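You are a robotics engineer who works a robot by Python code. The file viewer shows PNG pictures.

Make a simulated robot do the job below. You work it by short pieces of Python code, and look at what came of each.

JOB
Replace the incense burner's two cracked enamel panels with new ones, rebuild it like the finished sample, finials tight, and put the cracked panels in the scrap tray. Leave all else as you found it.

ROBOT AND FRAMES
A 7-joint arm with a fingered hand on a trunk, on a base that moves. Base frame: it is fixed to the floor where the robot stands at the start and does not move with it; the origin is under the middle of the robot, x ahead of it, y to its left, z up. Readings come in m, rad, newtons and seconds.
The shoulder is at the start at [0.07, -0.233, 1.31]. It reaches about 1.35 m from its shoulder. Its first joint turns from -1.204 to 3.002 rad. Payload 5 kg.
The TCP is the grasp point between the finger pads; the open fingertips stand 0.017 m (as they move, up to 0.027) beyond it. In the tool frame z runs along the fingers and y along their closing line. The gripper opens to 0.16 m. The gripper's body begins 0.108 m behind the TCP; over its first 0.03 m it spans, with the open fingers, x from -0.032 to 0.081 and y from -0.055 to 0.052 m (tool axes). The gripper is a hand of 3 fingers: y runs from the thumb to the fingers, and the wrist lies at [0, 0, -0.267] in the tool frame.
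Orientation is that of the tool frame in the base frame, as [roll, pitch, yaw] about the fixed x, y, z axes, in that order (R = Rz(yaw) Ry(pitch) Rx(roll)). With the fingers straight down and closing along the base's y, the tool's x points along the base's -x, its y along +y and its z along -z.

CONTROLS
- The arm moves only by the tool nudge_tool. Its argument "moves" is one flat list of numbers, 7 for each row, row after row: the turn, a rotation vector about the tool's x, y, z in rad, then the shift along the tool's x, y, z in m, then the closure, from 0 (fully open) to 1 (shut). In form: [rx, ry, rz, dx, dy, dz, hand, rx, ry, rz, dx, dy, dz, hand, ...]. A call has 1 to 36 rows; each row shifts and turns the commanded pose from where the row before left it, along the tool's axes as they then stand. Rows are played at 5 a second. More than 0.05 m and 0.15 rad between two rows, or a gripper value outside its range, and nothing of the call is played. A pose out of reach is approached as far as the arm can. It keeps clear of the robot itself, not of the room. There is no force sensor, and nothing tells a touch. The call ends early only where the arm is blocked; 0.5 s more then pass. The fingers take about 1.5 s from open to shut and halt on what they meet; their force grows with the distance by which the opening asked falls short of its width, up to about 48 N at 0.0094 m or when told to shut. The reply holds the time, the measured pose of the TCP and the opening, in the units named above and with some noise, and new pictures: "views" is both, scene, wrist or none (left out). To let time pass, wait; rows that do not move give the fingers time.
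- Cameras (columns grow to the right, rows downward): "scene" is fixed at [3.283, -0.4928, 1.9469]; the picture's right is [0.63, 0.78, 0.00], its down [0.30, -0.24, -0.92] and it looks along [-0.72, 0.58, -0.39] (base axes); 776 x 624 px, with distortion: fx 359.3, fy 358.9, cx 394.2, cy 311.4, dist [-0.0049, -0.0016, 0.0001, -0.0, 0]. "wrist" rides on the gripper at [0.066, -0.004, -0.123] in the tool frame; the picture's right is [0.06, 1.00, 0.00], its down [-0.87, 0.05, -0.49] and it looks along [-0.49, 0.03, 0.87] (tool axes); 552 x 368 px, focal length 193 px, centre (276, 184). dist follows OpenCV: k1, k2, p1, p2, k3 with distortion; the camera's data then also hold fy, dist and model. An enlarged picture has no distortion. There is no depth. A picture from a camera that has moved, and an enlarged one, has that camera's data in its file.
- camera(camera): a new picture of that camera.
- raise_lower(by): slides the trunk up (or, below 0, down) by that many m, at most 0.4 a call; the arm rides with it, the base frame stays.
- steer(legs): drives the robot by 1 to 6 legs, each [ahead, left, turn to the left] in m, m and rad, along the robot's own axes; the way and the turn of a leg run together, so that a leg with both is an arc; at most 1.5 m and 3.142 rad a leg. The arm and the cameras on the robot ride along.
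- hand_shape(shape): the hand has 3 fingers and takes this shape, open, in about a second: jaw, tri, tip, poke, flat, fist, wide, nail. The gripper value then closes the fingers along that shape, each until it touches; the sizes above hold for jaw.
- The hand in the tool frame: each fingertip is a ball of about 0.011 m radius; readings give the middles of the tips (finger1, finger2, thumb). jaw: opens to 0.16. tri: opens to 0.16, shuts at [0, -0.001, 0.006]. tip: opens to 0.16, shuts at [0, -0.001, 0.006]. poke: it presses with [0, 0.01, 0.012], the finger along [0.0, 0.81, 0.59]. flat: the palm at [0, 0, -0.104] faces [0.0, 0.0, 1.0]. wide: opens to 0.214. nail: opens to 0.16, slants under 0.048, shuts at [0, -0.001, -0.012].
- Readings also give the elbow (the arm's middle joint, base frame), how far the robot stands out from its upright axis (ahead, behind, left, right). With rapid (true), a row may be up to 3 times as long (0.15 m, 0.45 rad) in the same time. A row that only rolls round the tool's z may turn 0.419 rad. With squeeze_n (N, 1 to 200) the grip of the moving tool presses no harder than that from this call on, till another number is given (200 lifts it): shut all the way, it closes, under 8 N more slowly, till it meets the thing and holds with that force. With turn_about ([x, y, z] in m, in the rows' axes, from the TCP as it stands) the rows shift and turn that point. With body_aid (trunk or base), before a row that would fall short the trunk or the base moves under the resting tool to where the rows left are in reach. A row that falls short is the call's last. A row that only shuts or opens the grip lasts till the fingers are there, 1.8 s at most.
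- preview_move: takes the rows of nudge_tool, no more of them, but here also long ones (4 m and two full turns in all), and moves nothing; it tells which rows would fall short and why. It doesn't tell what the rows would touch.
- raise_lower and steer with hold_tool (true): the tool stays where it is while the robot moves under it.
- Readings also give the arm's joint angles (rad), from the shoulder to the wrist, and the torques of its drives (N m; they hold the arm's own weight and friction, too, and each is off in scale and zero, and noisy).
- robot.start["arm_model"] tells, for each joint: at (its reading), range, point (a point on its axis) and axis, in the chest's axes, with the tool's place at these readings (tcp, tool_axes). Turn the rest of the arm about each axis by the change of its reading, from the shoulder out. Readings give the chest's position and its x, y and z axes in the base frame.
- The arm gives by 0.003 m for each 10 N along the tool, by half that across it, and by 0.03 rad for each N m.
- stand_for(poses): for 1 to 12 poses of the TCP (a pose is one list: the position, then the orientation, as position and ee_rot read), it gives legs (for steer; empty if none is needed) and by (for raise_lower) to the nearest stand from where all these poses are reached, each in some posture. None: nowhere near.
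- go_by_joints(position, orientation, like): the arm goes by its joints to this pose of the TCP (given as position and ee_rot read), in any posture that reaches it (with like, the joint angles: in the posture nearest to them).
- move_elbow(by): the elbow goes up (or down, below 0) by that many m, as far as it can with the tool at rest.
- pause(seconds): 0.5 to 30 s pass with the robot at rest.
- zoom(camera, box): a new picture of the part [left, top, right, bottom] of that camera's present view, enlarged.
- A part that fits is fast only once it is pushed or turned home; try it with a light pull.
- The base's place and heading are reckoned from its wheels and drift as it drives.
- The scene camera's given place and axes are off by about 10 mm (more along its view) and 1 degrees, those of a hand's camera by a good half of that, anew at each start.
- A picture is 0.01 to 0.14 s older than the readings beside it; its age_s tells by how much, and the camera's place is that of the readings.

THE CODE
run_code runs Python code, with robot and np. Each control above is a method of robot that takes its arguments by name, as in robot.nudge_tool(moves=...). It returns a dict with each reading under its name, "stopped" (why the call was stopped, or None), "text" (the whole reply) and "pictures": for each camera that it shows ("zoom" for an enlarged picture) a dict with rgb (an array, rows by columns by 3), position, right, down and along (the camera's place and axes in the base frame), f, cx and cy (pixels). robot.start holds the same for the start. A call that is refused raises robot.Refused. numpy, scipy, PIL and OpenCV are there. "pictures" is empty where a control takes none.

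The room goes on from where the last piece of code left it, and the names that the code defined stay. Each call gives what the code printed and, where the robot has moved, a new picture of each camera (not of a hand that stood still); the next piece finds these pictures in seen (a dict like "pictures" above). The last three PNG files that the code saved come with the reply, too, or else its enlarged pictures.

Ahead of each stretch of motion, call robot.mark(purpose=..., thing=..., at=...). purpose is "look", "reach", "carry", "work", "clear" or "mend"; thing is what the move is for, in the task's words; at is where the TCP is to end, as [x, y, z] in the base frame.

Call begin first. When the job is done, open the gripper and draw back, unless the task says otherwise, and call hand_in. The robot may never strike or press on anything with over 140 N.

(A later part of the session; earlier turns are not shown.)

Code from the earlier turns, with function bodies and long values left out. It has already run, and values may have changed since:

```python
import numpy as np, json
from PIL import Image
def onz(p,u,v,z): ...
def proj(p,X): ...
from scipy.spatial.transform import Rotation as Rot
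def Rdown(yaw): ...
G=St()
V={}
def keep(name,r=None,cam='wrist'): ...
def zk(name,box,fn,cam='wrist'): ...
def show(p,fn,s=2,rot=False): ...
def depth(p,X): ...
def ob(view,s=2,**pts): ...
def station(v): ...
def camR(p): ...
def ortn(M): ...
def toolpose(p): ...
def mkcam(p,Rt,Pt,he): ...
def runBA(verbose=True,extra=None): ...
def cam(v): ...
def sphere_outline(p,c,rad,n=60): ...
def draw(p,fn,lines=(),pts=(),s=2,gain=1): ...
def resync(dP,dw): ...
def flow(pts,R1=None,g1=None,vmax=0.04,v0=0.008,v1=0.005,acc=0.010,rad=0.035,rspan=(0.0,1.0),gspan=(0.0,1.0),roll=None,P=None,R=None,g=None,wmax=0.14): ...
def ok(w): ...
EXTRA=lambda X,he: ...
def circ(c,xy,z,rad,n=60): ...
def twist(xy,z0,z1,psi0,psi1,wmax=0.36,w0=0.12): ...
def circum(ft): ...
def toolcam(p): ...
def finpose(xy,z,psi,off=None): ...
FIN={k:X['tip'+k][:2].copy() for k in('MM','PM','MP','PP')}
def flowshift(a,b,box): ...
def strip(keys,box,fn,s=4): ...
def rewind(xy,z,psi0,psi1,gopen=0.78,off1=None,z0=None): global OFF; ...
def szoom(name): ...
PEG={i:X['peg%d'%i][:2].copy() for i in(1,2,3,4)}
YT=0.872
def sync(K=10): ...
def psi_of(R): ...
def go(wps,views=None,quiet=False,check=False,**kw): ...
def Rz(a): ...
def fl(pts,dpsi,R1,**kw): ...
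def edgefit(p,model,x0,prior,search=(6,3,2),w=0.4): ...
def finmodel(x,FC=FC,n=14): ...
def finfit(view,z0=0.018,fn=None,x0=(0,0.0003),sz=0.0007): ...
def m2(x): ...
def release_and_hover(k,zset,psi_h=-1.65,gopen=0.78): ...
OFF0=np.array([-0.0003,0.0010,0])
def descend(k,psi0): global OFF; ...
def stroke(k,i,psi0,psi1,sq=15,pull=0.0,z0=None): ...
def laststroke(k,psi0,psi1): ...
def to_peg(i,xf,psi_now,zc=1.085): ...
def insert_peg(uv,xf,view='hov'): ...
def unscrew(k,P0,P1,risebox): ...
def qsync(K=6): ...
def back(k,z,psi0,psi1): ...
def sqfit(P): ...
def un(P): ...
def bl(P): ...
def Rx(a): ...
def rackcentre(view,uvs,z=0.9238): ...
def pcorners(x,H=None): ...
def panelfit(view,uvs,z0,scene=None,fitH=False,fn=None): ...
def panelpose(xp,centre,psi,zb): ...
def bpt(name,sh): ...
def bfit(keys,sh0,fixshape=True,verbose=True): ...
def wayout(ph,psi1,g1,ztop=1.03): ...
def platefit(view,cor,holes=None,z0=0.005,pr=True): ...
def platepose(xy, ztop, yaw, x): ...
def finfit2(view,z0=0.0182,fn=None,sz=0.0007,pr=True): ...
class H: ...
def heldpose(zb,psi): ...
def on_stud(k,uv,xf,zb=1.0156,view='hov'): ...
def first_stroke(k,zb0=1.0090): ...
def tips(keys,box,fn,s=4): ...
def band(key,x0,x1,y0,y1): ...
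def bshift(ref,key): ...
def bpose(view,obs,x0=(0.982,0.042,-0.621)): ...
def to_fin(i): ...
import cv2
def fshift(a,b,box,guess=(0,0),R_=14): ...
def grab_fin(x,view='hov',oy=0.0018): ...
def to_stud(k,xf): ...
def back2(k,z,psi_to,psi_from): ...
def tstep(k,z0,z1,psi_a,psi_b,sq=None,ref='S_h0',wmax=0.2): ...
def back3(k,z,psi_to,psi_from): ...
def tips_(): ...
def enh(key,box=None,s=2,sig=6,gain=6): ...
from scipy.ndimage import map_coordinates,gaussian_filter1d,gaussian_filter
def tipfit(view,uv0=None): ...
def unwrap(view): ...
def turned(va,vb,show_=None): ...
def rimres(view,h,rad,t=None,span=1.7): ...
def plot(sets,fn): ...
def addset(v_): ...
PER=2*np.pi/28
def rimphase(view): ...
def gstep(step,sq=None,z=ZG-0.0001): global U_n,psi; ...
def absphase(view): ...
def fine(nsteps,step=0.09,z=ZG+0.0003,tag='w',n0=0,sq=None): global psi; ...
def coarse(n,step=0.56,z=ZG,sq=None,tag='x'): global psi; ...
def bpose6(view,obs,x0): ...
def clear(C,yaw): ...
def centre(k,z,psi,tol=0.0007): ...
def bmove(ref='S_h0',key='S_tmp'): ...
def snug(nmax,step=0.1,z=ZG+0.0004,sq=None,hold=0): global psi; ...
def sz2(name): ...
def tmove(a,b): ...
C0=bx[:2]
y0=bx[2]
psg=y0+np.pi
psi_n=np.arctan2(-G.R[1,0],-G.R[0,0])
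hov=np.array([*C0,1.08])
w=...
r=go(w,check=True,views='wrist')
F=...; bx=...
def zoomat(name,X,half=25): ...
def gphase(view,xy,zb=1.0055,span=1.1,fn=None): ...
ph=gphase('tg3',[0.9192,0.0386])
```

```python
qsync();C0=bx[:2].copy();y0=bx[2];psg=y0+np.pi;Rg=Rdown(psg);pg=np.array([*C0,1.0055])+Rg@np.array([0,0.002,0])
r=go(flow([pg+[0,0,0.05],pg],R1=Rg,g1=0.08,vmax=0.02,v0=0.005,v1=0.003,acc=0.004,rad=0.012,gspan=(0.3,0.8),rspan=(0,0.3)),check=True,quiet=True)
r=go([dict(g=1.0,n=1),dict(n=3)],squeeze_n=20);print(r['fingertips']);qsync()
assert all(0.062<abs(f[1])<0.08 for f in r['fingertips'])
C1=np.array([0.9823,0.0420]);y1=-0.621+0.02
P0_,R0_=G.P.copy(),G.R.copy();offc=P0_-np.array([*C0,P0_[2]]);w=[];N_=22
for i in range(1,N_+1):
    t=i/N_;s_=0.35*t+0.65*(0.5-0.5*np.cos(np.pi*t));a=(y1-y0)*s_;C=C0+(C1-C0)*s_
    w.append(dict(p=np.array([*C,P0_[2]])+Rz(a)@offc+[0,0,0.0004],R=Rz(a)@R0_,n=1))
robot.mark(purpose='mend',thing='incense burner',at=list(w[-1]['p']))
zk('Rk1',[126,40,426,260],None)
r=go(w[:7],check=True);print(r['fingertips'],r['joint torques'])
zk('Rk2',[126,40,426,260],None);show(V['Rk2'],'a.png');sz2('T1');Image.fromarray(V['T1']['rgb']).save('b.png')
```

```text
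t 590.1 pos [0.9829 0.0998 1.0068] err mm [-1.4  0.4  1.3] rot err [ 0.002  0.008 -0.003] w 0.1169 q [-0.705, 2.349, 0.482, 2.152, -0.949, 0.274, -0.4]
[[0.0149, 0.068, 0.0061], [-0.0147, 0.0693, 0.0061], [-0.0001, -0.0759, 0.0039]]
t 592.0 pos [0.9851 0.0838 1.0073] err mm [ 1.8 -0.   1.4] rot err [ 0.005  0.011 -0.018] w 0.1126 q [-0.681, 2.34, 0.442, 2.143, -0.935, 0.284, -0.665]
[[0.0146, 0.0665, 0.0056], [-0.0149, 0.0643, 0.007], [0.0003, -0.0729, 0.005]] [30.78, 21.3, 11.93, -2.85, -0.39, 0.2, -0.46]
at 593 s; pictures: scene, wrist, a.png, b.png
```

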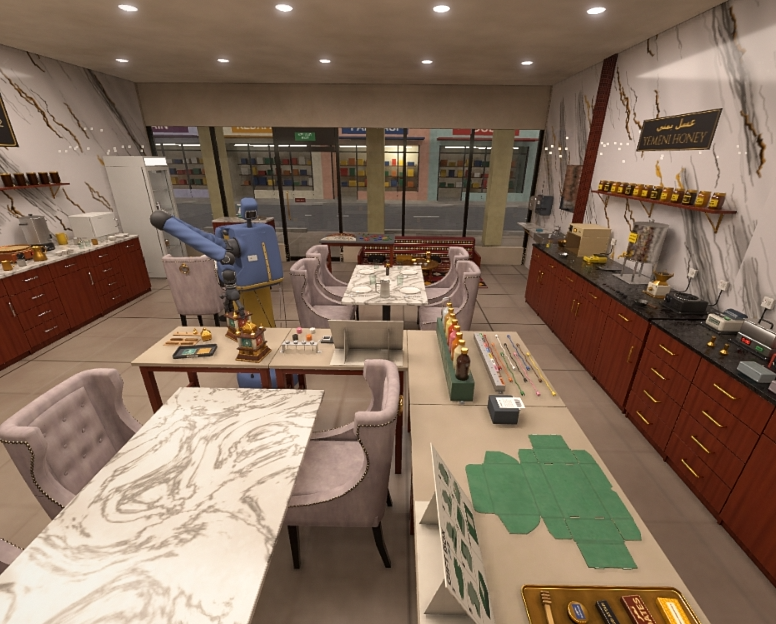

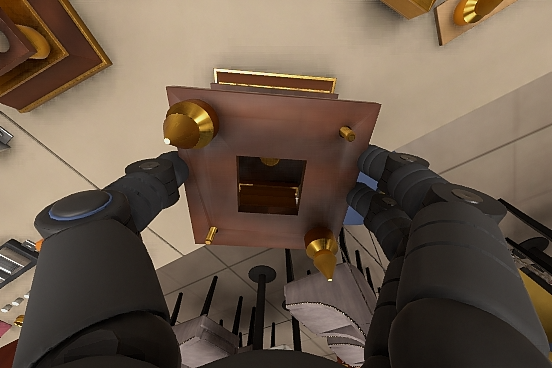

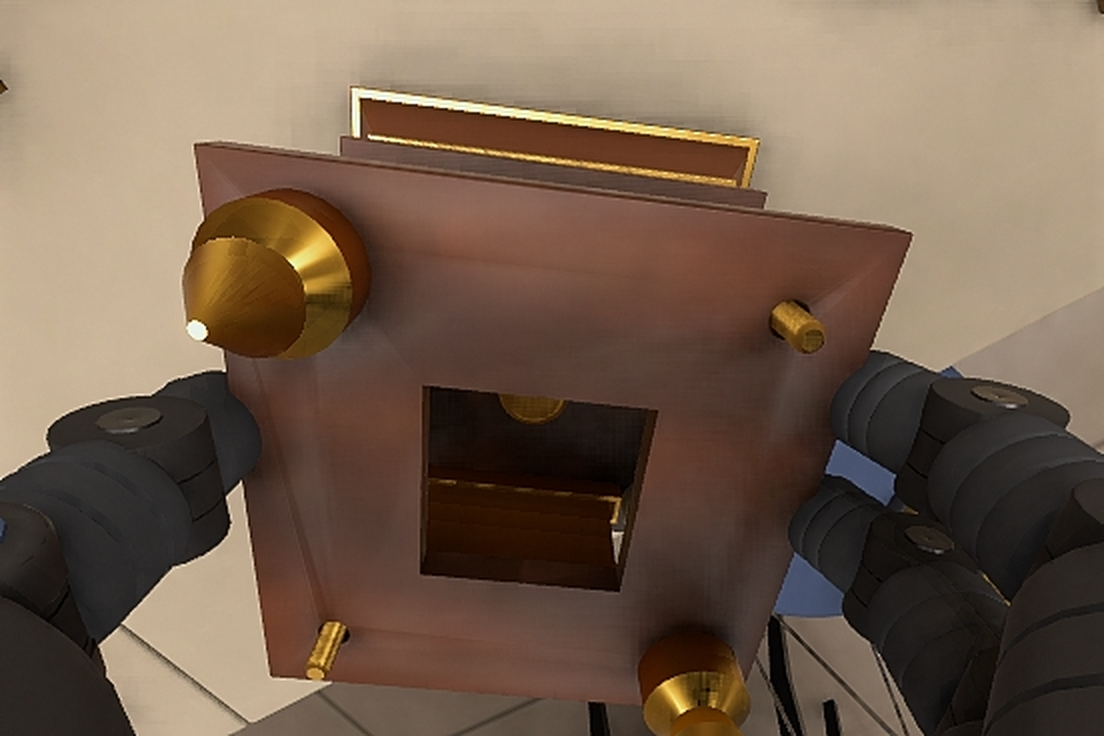

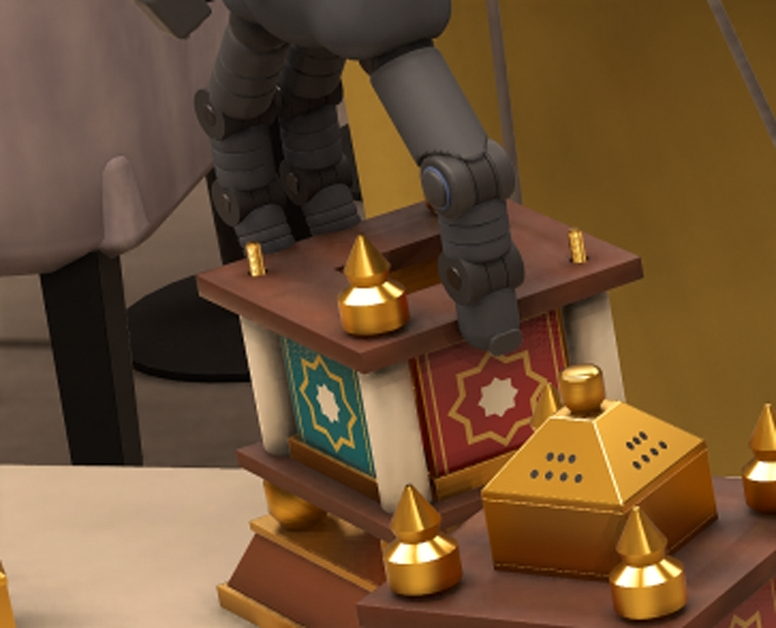

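```python
r=go(w[7:]+[dict(n=8)],check=True);print(r['fingertips'],r['joint torques'])
zk('Rk3',[126,40,426,260],None);show(V['Rk3'],'a.png');szoom('S_n4');Image.fromarray(V['S_n4']['rgb']).save('b.png')
```

```text
t 601.3 pos [0.9828 0.0419 1.0073] err mm [1.6 1.7 1.4] rot err [-0.005  0.007 -0.034] w 0.1106 q [-0.616, 2.328, 0.33, 2.128, -0.908, 0.291, -1.433]
[[0.016, 0.066, 0.0055], [-0.0153, 0.0644, 0.0058], [-0.0001, -0.0741, 0.0041]] [29.12, 21.48, 9.93, -2.86, -0.92, -0.32, -0.88]
at 601 s; pictures: scene, wrist, a.png, b.png
```

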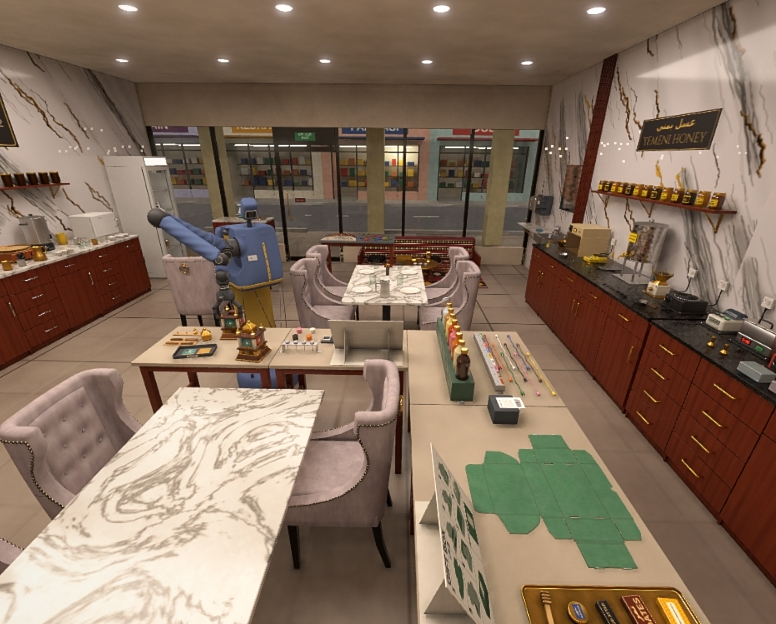

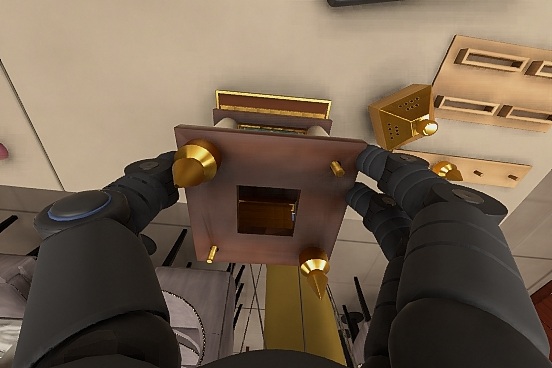

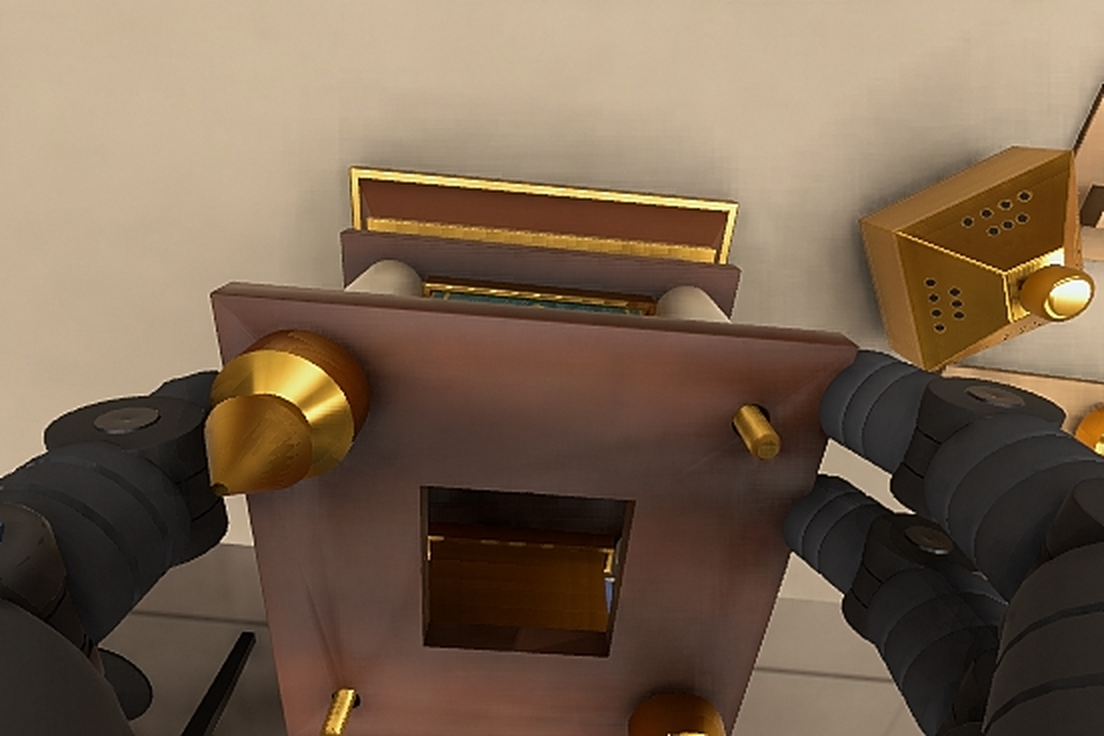

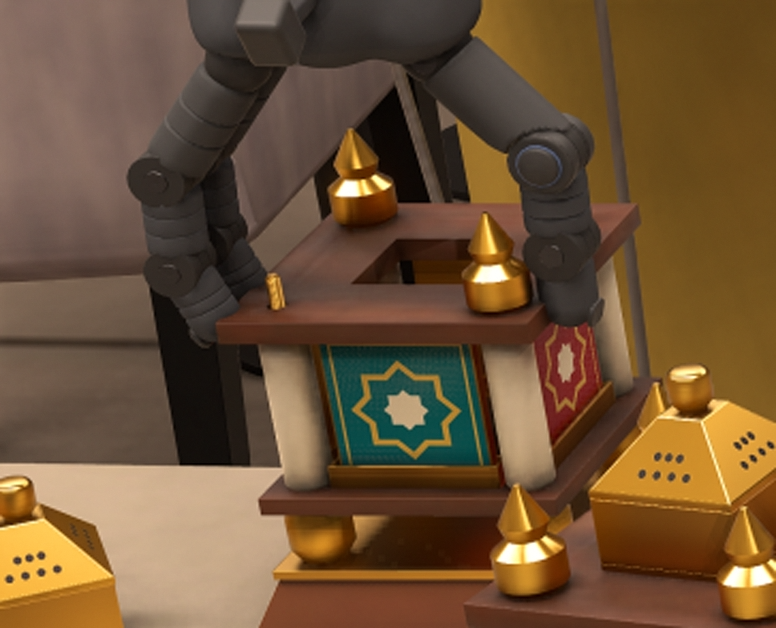

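```python
bx,F=bpose('Rk3',[('PM',.046,1.0196,(768,448)),('PP',.046,1.0481,(220,489)),('PP',.064,1.0055,(211,294)),('PM',.064,1.0055,(858,349))],x0=(0.96,0.06,-0.6))
x6,P6=bpose6('Rk3',[('PM',.046,1.0196,(768,448)),('PP',.046,1.0481,(220,489)),('PP',.064,1.0055,(211,294)),('PM',.064,1.0055,(858,349)),('PP',.0756,0.856,(349,167)),('PM',.0756,0.856,(739,203))],[0.96,0.06,0,0,0,-0.6])
c=cam('Rk3')
for uv in [(200,543),(250,547),(790,597),(840,602)]:
    p=onz(c,uv[0]/2,uv[1]/2,0.85);print(p.round(3),un(p))
print('burner',un([*bx[:2],0.85]),'orig',un([0.9823,0.042,0.85]))
```

```text
burner [ 0.9571  0.0671 -0.656  -0.0006] rms 1.04
burner6 [ 0.9562  0.0678 -0.0002  0.0048  0.005  -0.655 ] rms 0.9
[0.97  0.271 0.85 ] [ 0.6334 -0.0114]
[0.954 0.251 0.85 ] [ 0.6073 -0.0106]
[0.765 0.022 0.85 ] [ 0.3107 -0.0065]
[ 0.747 -0.001  0.85 ] [ 0.2815 -0.0064]
burner [0.469  0.1106] orig [0.4661 0.146 ]
at 601 s; pictures: none, as the robot has not moved
```

```python
r=go([dict(g=0.07,n=1),dict(n=1)]);print(qsync(),r['fingertips'])
zk('Rk5',[126,60,426,300],None);show(V['Rk5'],'a.png')
```

```text
t 602.7 pos [0.9807 0.0399 1.0055] err mm [-0.5 -0.3 -0.4] rot err [0.002 0.001 0.002] w 0.1476 q [-0.613, 2.321, 0.325, 2.133, -0.899, 0.284, -1.47]
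[0.2 0.3 0. ] [[0.0144, 0.0843, 0.0064], [-0.0155, 0.0846, 0.0066], [-0.0003, -0.0865, 0.0054]]
at 603 s; pictures: scene, wrist, a.png
```

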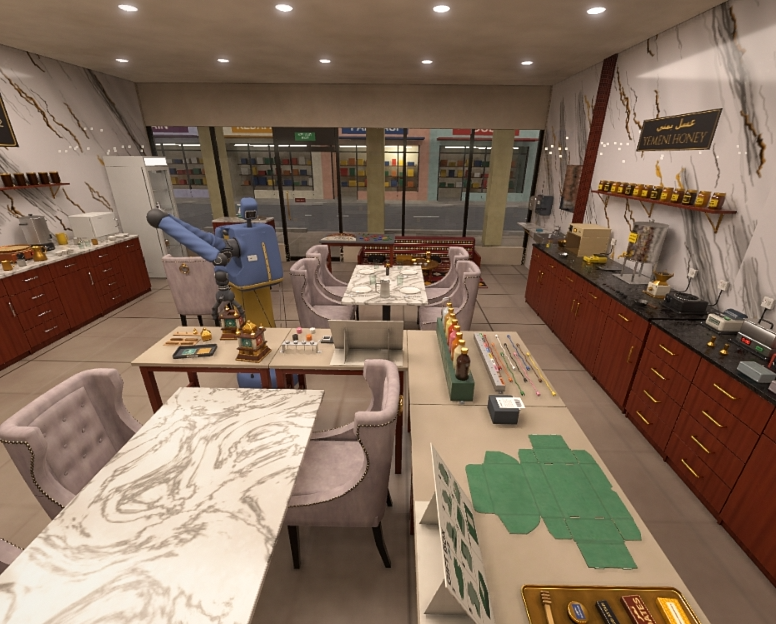

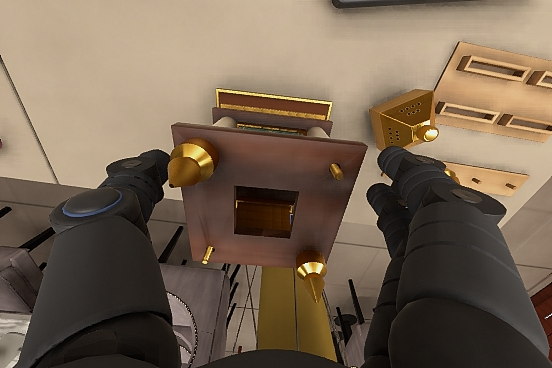

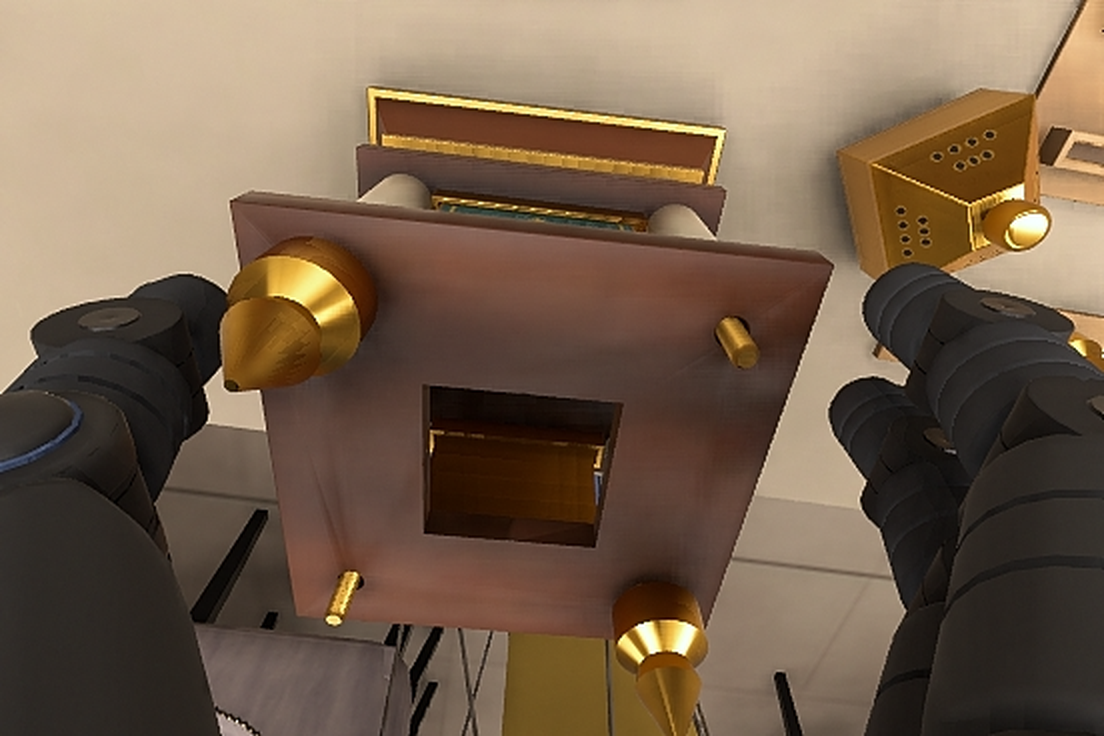

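```python
bx,F=bpose('Rk5',[('PM',.046,1.0196,(747,358)),('MP',.046,1.0196,(333,620)),('PP',.046,1.0481,(231,385)),('PP',.064,1.0055,(230,201)),('PM',.064,1.0055,(833,265)),('MP',.064,1.0055,(297,615))],x0=(0.96,0.06,-0.6))
C0=bx[:2].copy();y0=bx[2];psg=y0+np.pi/2;Rg=Rdown(psg);pg=np.array([*C0,1.0050])+Rg@np.array([0,0.002,0]);psi_n=np.arctan2(-G.R[1,0],-G.R[0,0])
robot.mark(purpose='mend',thing='incense burner',at=list(pg))
w=fl([[G.P[0],G.P[1],1.085],[pg[0],pg[1],1.085],pg+[0,0,0.045]],psg-psi_n,Rg,g1=0.04,rad=0.012,rspan=(0.45,0.84),vmax=0.02,v0=0.006,v1=0.006,acc=0.005,wmax=0.25)+[dict(n=1)]
for a in w: print(a['p'].round(3) if 'p' in a else None,round(np.arctan2(-a['R'][1,0],-a['R'][0,0]),2) if 'R' in a else '')
print(ok(w))
```

```text
burner [ 0.9567  0.0662 -0.6407 -0.0001] rms 0.79
[0.981 0.04  1.014] 2.54
[0.981 0.04  1.028] 2.54
[0.981 0.04  1.046] 2.54
[0.981 0.04  1.06 ] 2.54
[0.981 0.04  1.07 ] 2.53
[0.981 0.041 1.079] 2.29
[0.977 0.045 1.084] 2.05
[0.971 0.051 1.085] 1.81
[0.965 0.057 1.085] 1.57
[0.959 0.063 1.084] 1.33
[0.956 0.067 1.078] 1.08
[0.955 0.067 1.07 ] 0.93
[0.955 0.067 1.058] 0.93
[0.955 0.067 1.05 ] 0.93
None 
True
at 603 s; pictures: scene, wrist
```

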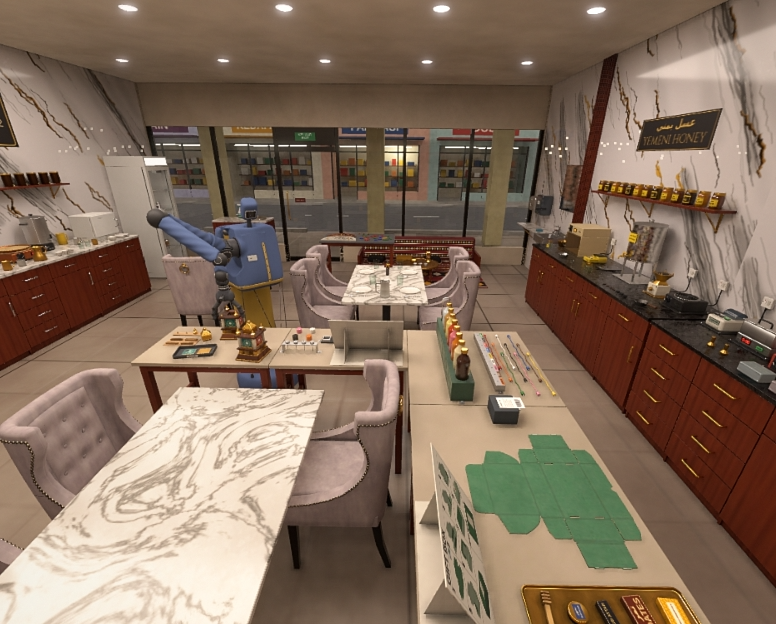

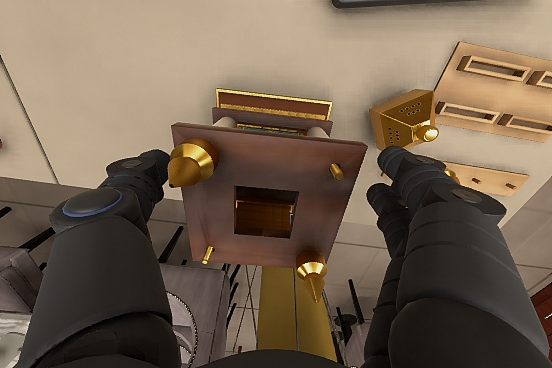

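```python
w=w[:-2]+[dict(p=pg+[0,0,dz],R=Rg,g=g_,n=1) for dz,g_ in ((0.040,0.05),(0.027,0.06),(0.016,0.07),(0.008,0.08),(0.003,0.08),(0,0.08))]
r=go(w,rapid=True,check=True,quiet=True)
r=go([dict(g=1.0,n=1),dict(n=3)],squeeze_n=16);print(r['fingertips']);qsync()
zk('Rk1',[126,40,426,260],None);show(V['Rk1'],'a.png')
assert all(0.062<abs(f[1])<0.082 for f in r['fingertips'])
C1=np.array([0.9823,0.0420]);y1=-0.621+0.015
P0_,R0_=G.P.copy(),G.R.copy();offc=P0_-np.array([*C0,P0_[2]]);w=[];N_=10
for i in range(1,N_+1):
    t=i/N_;s_=0.35*t+0.65*(0.5-0.5*np.cos(np.pi*t));a=(y1-y0)*s_;C=C0+(C1-C0)*s_*1.05
    w.append(dict(p=np.array([*C,P0_[2]])+Rz(a)@offc+[0,0,0.0008],R=Rz(a)@R0_,n=1))
robot.mark(purpose='mend',thing='incense burner',at=list(w[-1]['p']))
r=go(w[:4],check=True);print(r['fingertips'],r['joint torques'])
zk('Rk2',[126,40,426,260],None);show(V['Rk2'],'b.png');szoom('S_n5');Image.fromarray(V['S_n5']['rgb']).save('c.png')
```

```text
t 608.9 pos [0.9551 0.0679 1.0053] err mm [0.  0.5 0.3] rot err [ 0.005  0.005 -0.002] w 0.118 q [-0.651, 2.262, 0.443, 2.201, -0.993, 0.246, 0.199]
[[0.0152, 0.0695, 0.0069], [-0.0149, 0.0692, 0.0056], [-0.0004, -0.0758, 0.0035]]
t 610.2 pos [0.9614 0.0603 1.0074] err mm [-3.4  2.3  1.7] rot err [ 0.004  0.002 -0.003] w 0.1212 q [-0.651, 2.26, 0.435, 2.18, -0.993, 0.25, 0.168]
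[[0.015, 0.0748, 0.006], [-0.015, 0.0743, 0.0048], [-0.0001, -0.0654, 0.0063]] [33.88, 23.69, 11.93, -11.02, -1.23, -3.68, -0.01]
at 610 s; pictures: scene, wrist, a.png, b.png, c.png
```

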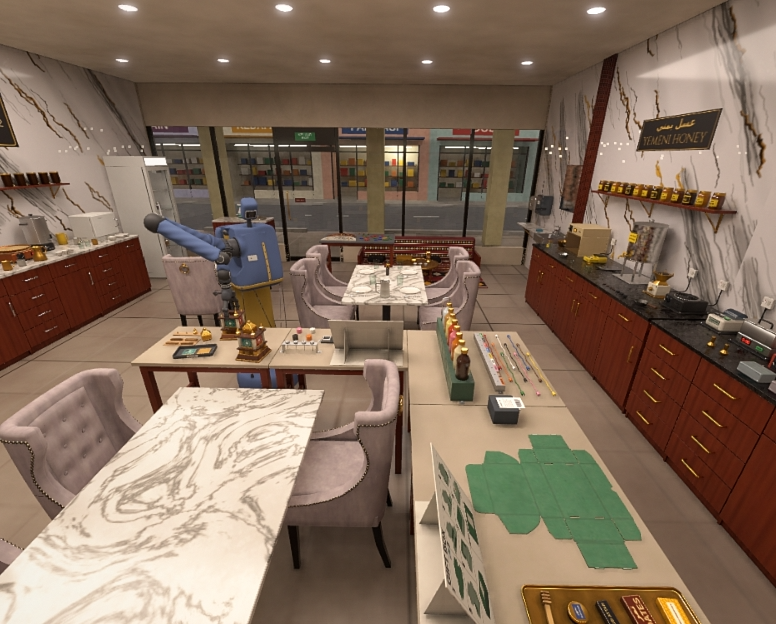

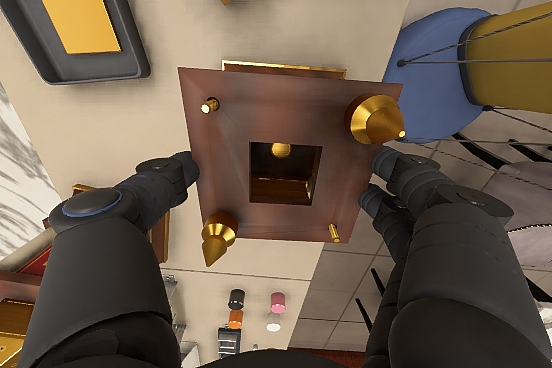

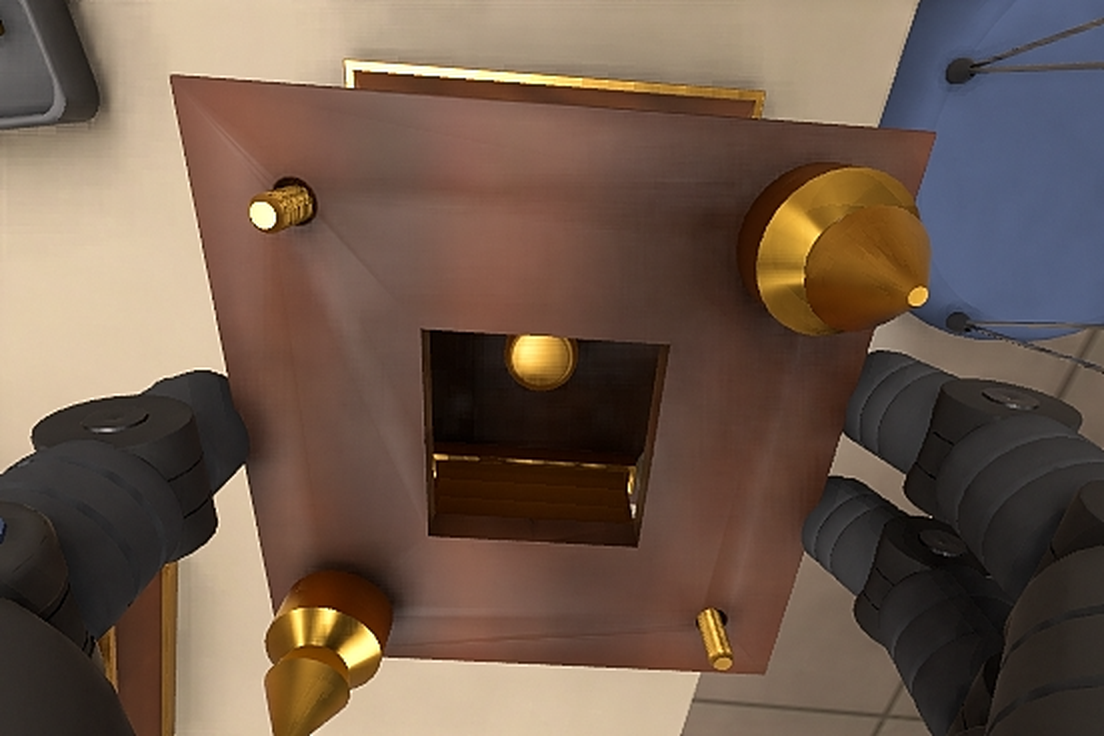

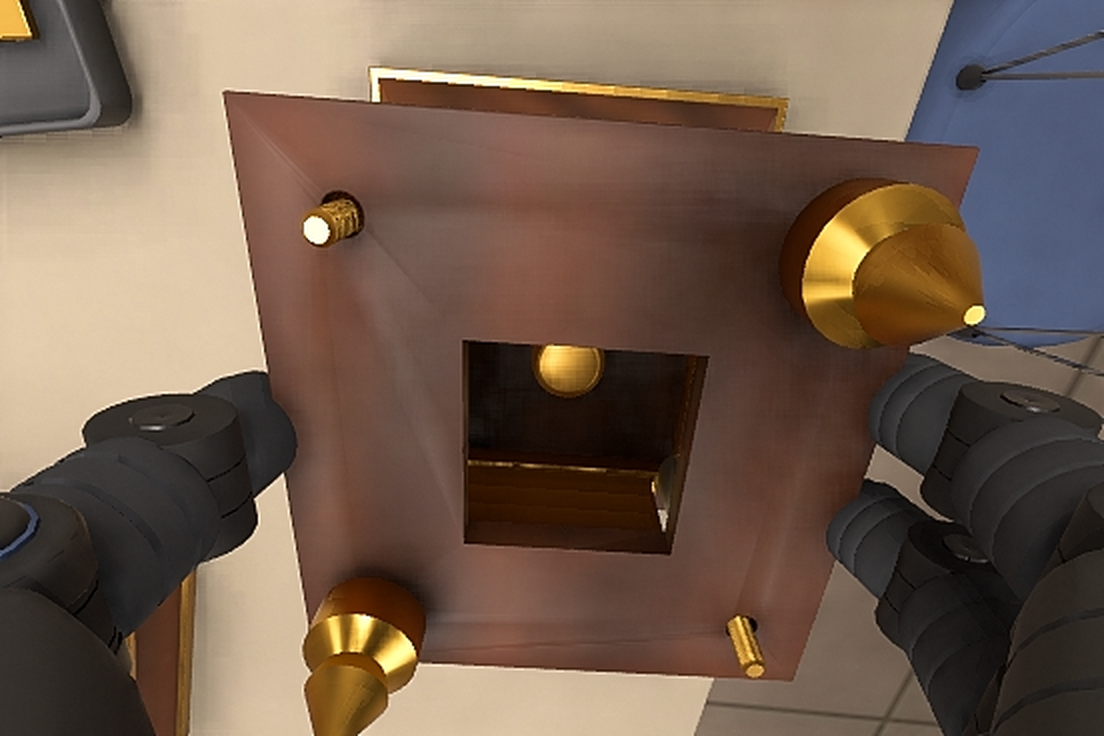

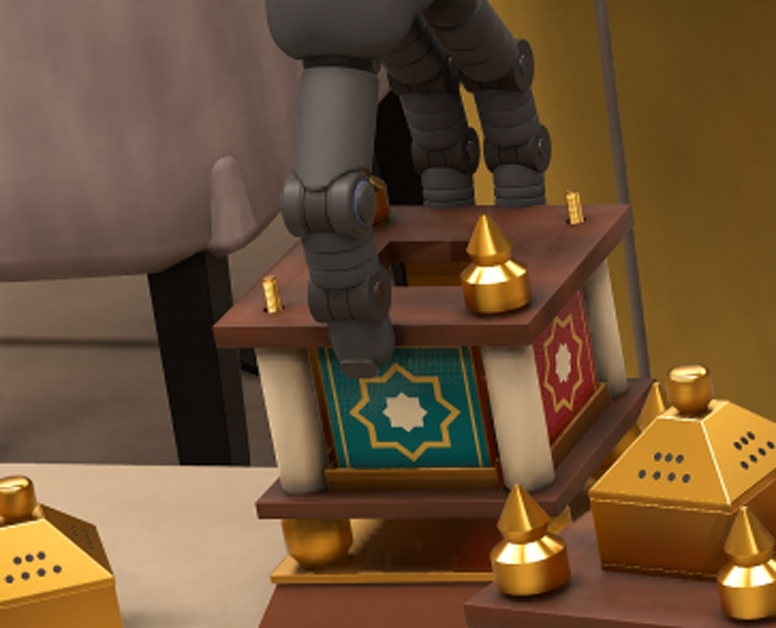

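```python
qsync();pe,Re_=w[-1]['p'].copy(),w[-1]['R'];P0_,R0_=G.P.copy(),G.R.copy();pe[2]=P0_[2];a_end=Rot.from_matrix(Re_@R0_.T).as_rotvec()[2]
w2=[];N_=14
for i in range(1,N_+1):
    t=i/N_;a=0.36*np.sin(np.pi*t)**1.3+a_end*t;s_=np.clip((t-0.15)/0.75,0,1)
    w2.append(dict(p=P0_+(pe-P0_)*s_,R=Rz(a)@R0_,n=1))
r=go(w2[:7],check=True,squeeze_n=24);print(r['fingertips'],r['joint torques'])
zk('Rk2',[126,40,426,260],None);show(V['Rk2'],'b.png');szoom('S_n5');Image.fromarray(V['S_n5']['rgb']).save('c.png')
```

```text
t 612.4 pos [0.9704 0.0511 1.006 ] err mm [-2.3  0.6  0.4] rot err [-0.007  0.011 -0.022] w 0.1197 q [-0.651, 2.283, 0.412, 2.15, -0.983, 0.269, -0.204]
[[0.015, 0.0735, 0.0058], [-0.0152, 0.0732, 0.0057], [-0.0001, -0.0661, 0.0055]] [32.22, 22.24, 12.35, -7.38, 0.02, -2.41, -0.29]
at 614 s; pictures: scene, wrist, b.png, c.png
```

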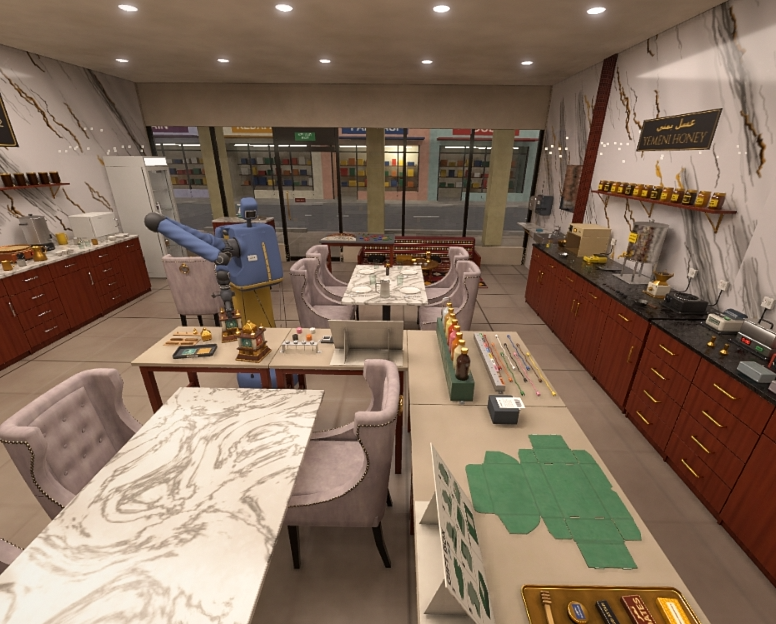

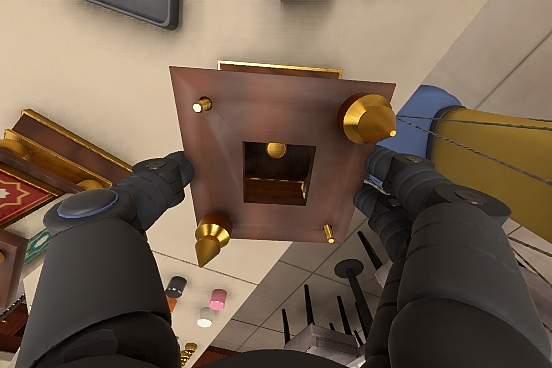

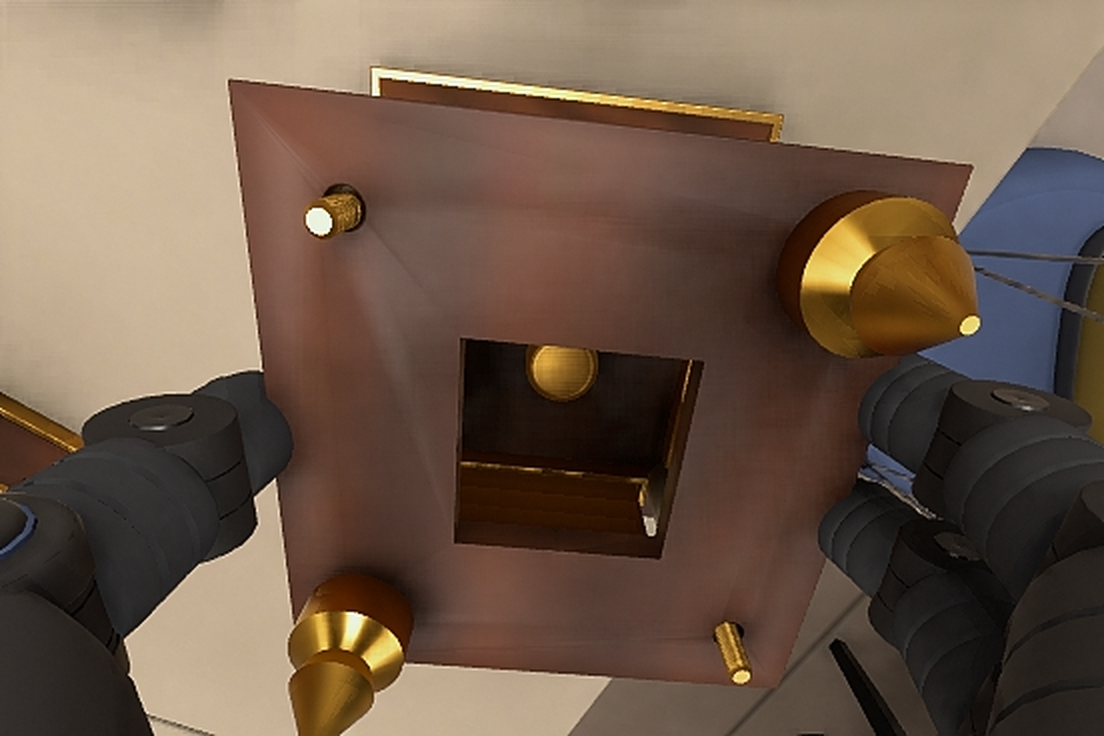

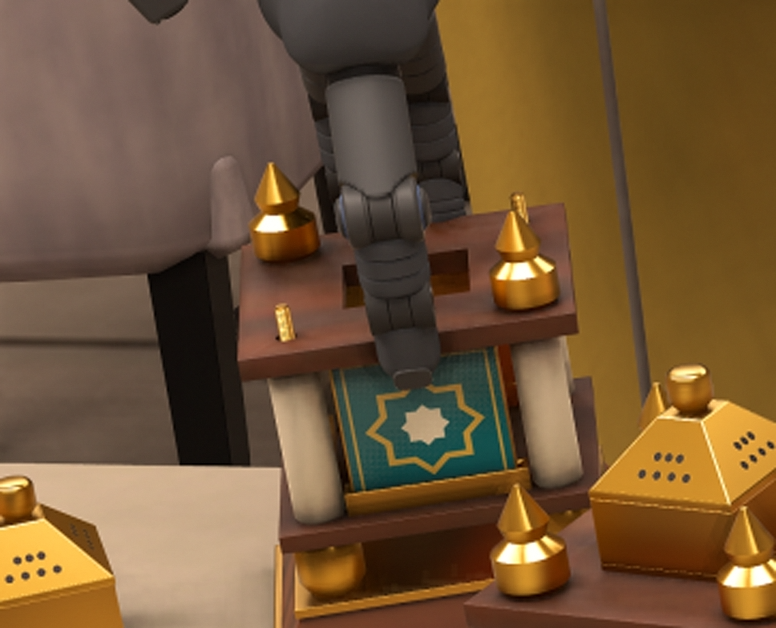

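```python
dirn=(C1-C0)/np.linalg.norm(C1-C0)
for i,a in enumerate(w2[7:]): a['p']=a['p']+np.r_[dirn*0.005*min(1,(i+1)/4),0]
w2[-1]['R']=Rz(-0.03)@w2[-1]['R']
r=go(w2[7:]+[dict(p=w2[-1]['p']-np.r_[dirn*0.003,0],n=1),dict(n=3)],check=True);print(r['fingertips'],r['joint torques'])
robot.mark(purpose='clear',thing='incense burner',at=[0.98,0.043,1.09])
r=go([dict(g=0.04,n=1),dict(n=1)]);print(qsync(),r['fingertips'])
zk('Rk5',[126,40,426,260],None);show(V['Rk5'],'a.png');szoom('S_n6');Image.fromarray(V['S_n6']['rgb']).save('b.png')
```

```text
t 619.3 pos [0.9831 0.0417 1.0059] err mm [-0.2  1.2  0.3] rot err [0.005 0.01  0.013] w 0.1137 q [-0.665, 2.253, 0.435, 2.117, -1.009, 0.276, 0.101]
[[0.0155, 0.0679, 0.0064], [-0.0152, 0.069, 0.0052], [-0.0008, -0.071, 0.005]] [32.35, 22.49, 10.82, -5.29, -0.99, -0.73, 0.36]
t 620.9 pos [0.9833 0.0408 1.0049] err mm [-0.   0.3 -0.7] rot err [ 0.     0.007 -0.001] w 0.1539 q [-0.665, 2.253, 0.435, 2.121, -1.011, 0.269, 0.115]
[ 0.  -0.1 -0. ] [[0.015, 0.0883, 0.0062], [-0.0158, 0.0867, 0.0061], [0.0, -0.0887, 0.0056]]
at 621 s; pictures: scene, wrist, a.png, b.png
```

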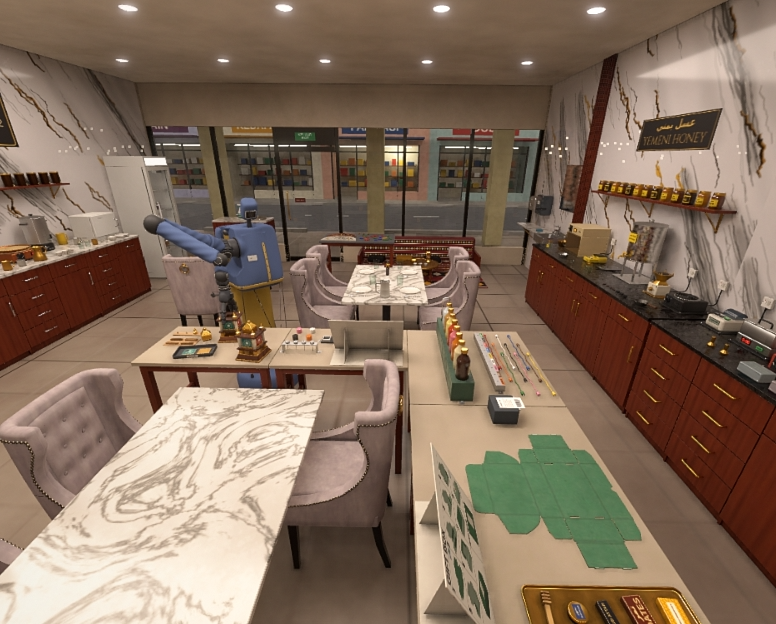

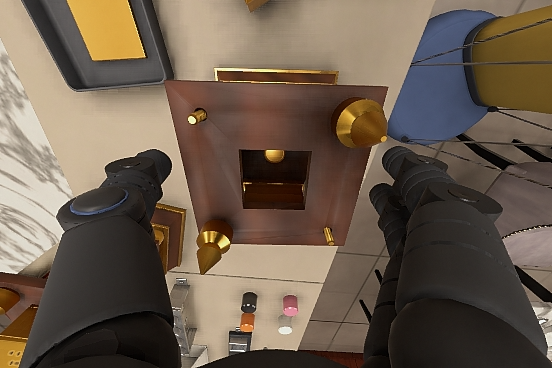

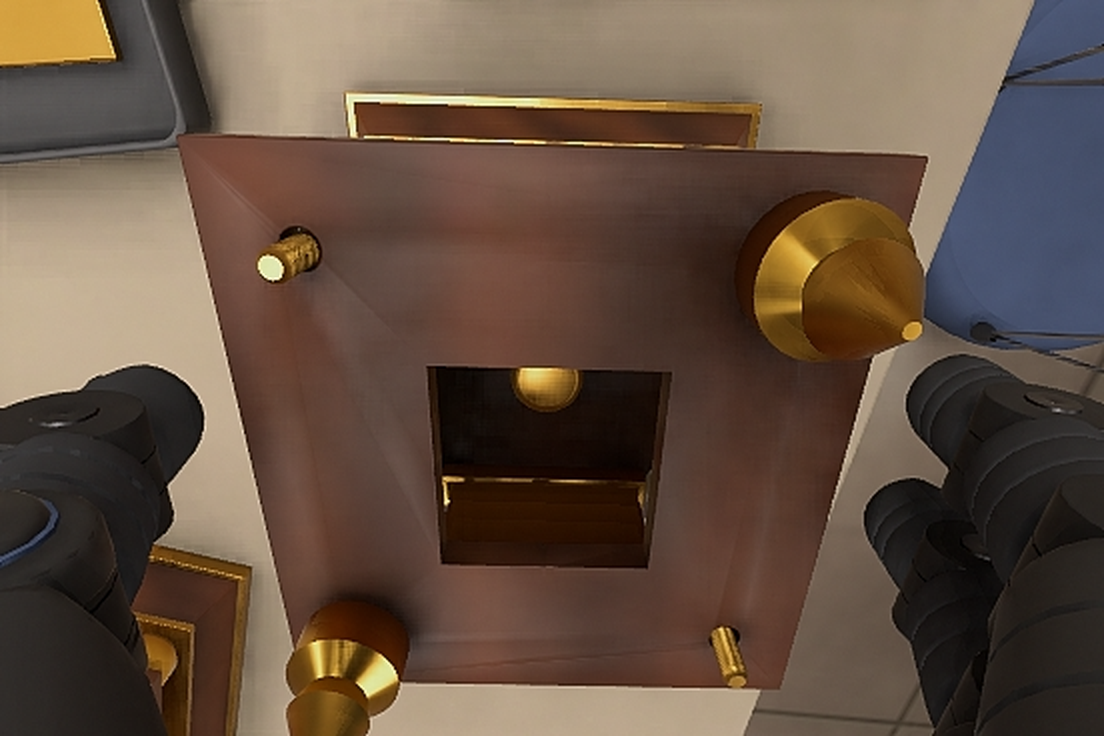

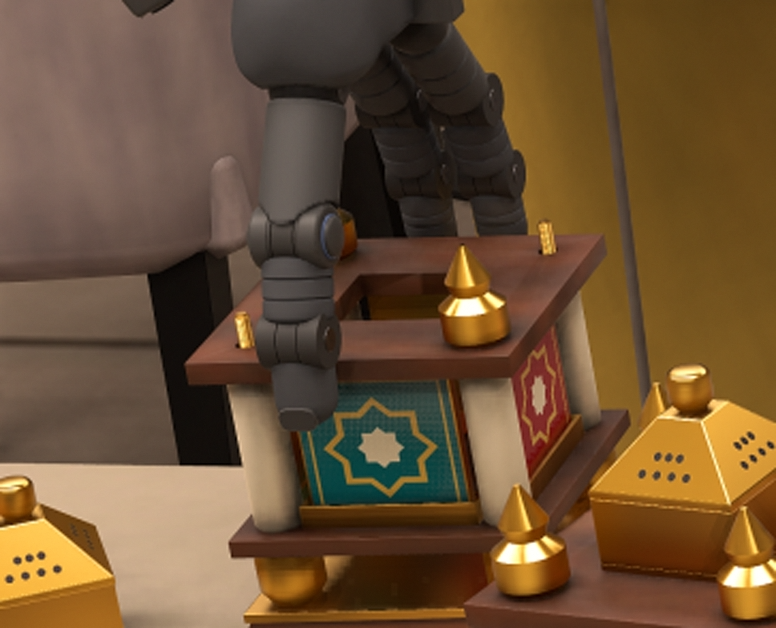

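```python
bx,F=bpose('Rk5',[('PM',.046,1.0196,(271,267.5)),('MP',.046,1.0196,(738,681)),('MM',.046,1.0481,(912,330)),('PM',.064,1.0055,(178,136)),('MM',.064,1.0055,(928,157)),('MP',.064,1.0055,(779,688))],x0=(0.98,0.04,-0.6))
FIN.update(F);print(F);BX=bx.copy()
def to_fin(i):
    pf,Rf=finpose(PEG[i]+np.array([0.0006,0]),0.8558+0.018,YT,OFF0);hov=pf+[0,0,0.05]
    psi_n=np.arctan2(-G.R[1,0],-G.R[0,0]);psi_n=psi_n+2*np.pi*round((G.psi-psi_n)/(2*np.pi))
    p0=G.P.copy()
    robot.mark(purpose='reach',thing='finial',at=list(pf))
    w=fl([[p0[0],p0[1],1.10],[hov[0],hov[1],1.07],hov],YT-psi_n,Rf,g1=0.76,rad=[0.025,0.06],rspan=(0.18,0.8),gspan=(0.2,0.65),wmax=0.3,v0=0.006,v1=0.005,acc=0.008)+[dict(n=1)]
    r=go(w,check=True,rapid=True);zk('hov',[206,100,356,200],None)
    return finfit2('hov',z0=0.0685,sz=0.002,fn='a.png')
G.psi=0.93;OFF=OFF0.copy()
x=to_fin(3)
szoom('S_q0');Image.fromarray(V['S_q0']['rgb']).save('b.png')
```

```text
burner [ 0.9863  0.045  -0.5972 -0.0009] rms 0.56
{'MM': array([0.9224, 0.0329]), 'PM': array([ 0.9985, -0.0189]), 'MP': array([0.9741, 0.109 ]), 'PP': array([1.0502, 0.0572])}
t 624.8 pos [ 0.7906 -0.1434  0.9237] err mm [-0.2 -0.9 -0.1] rot err [ 0.004  0.004 -0.002] w 0.0391 q [0.154, 1.899, -0.497, 2.271, -1.114, 0.042, -0.215]
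finial base in tool mm [-0.34  0.66 67.47] tilt [ 0.006 -0.004] resid px 0.17 next [np.float64(0.27), np.float64(0.27), np.float64(0.28), np.float64(0.28)]
at 625 s; pictures: scene, wrist, a.png, b.png
```

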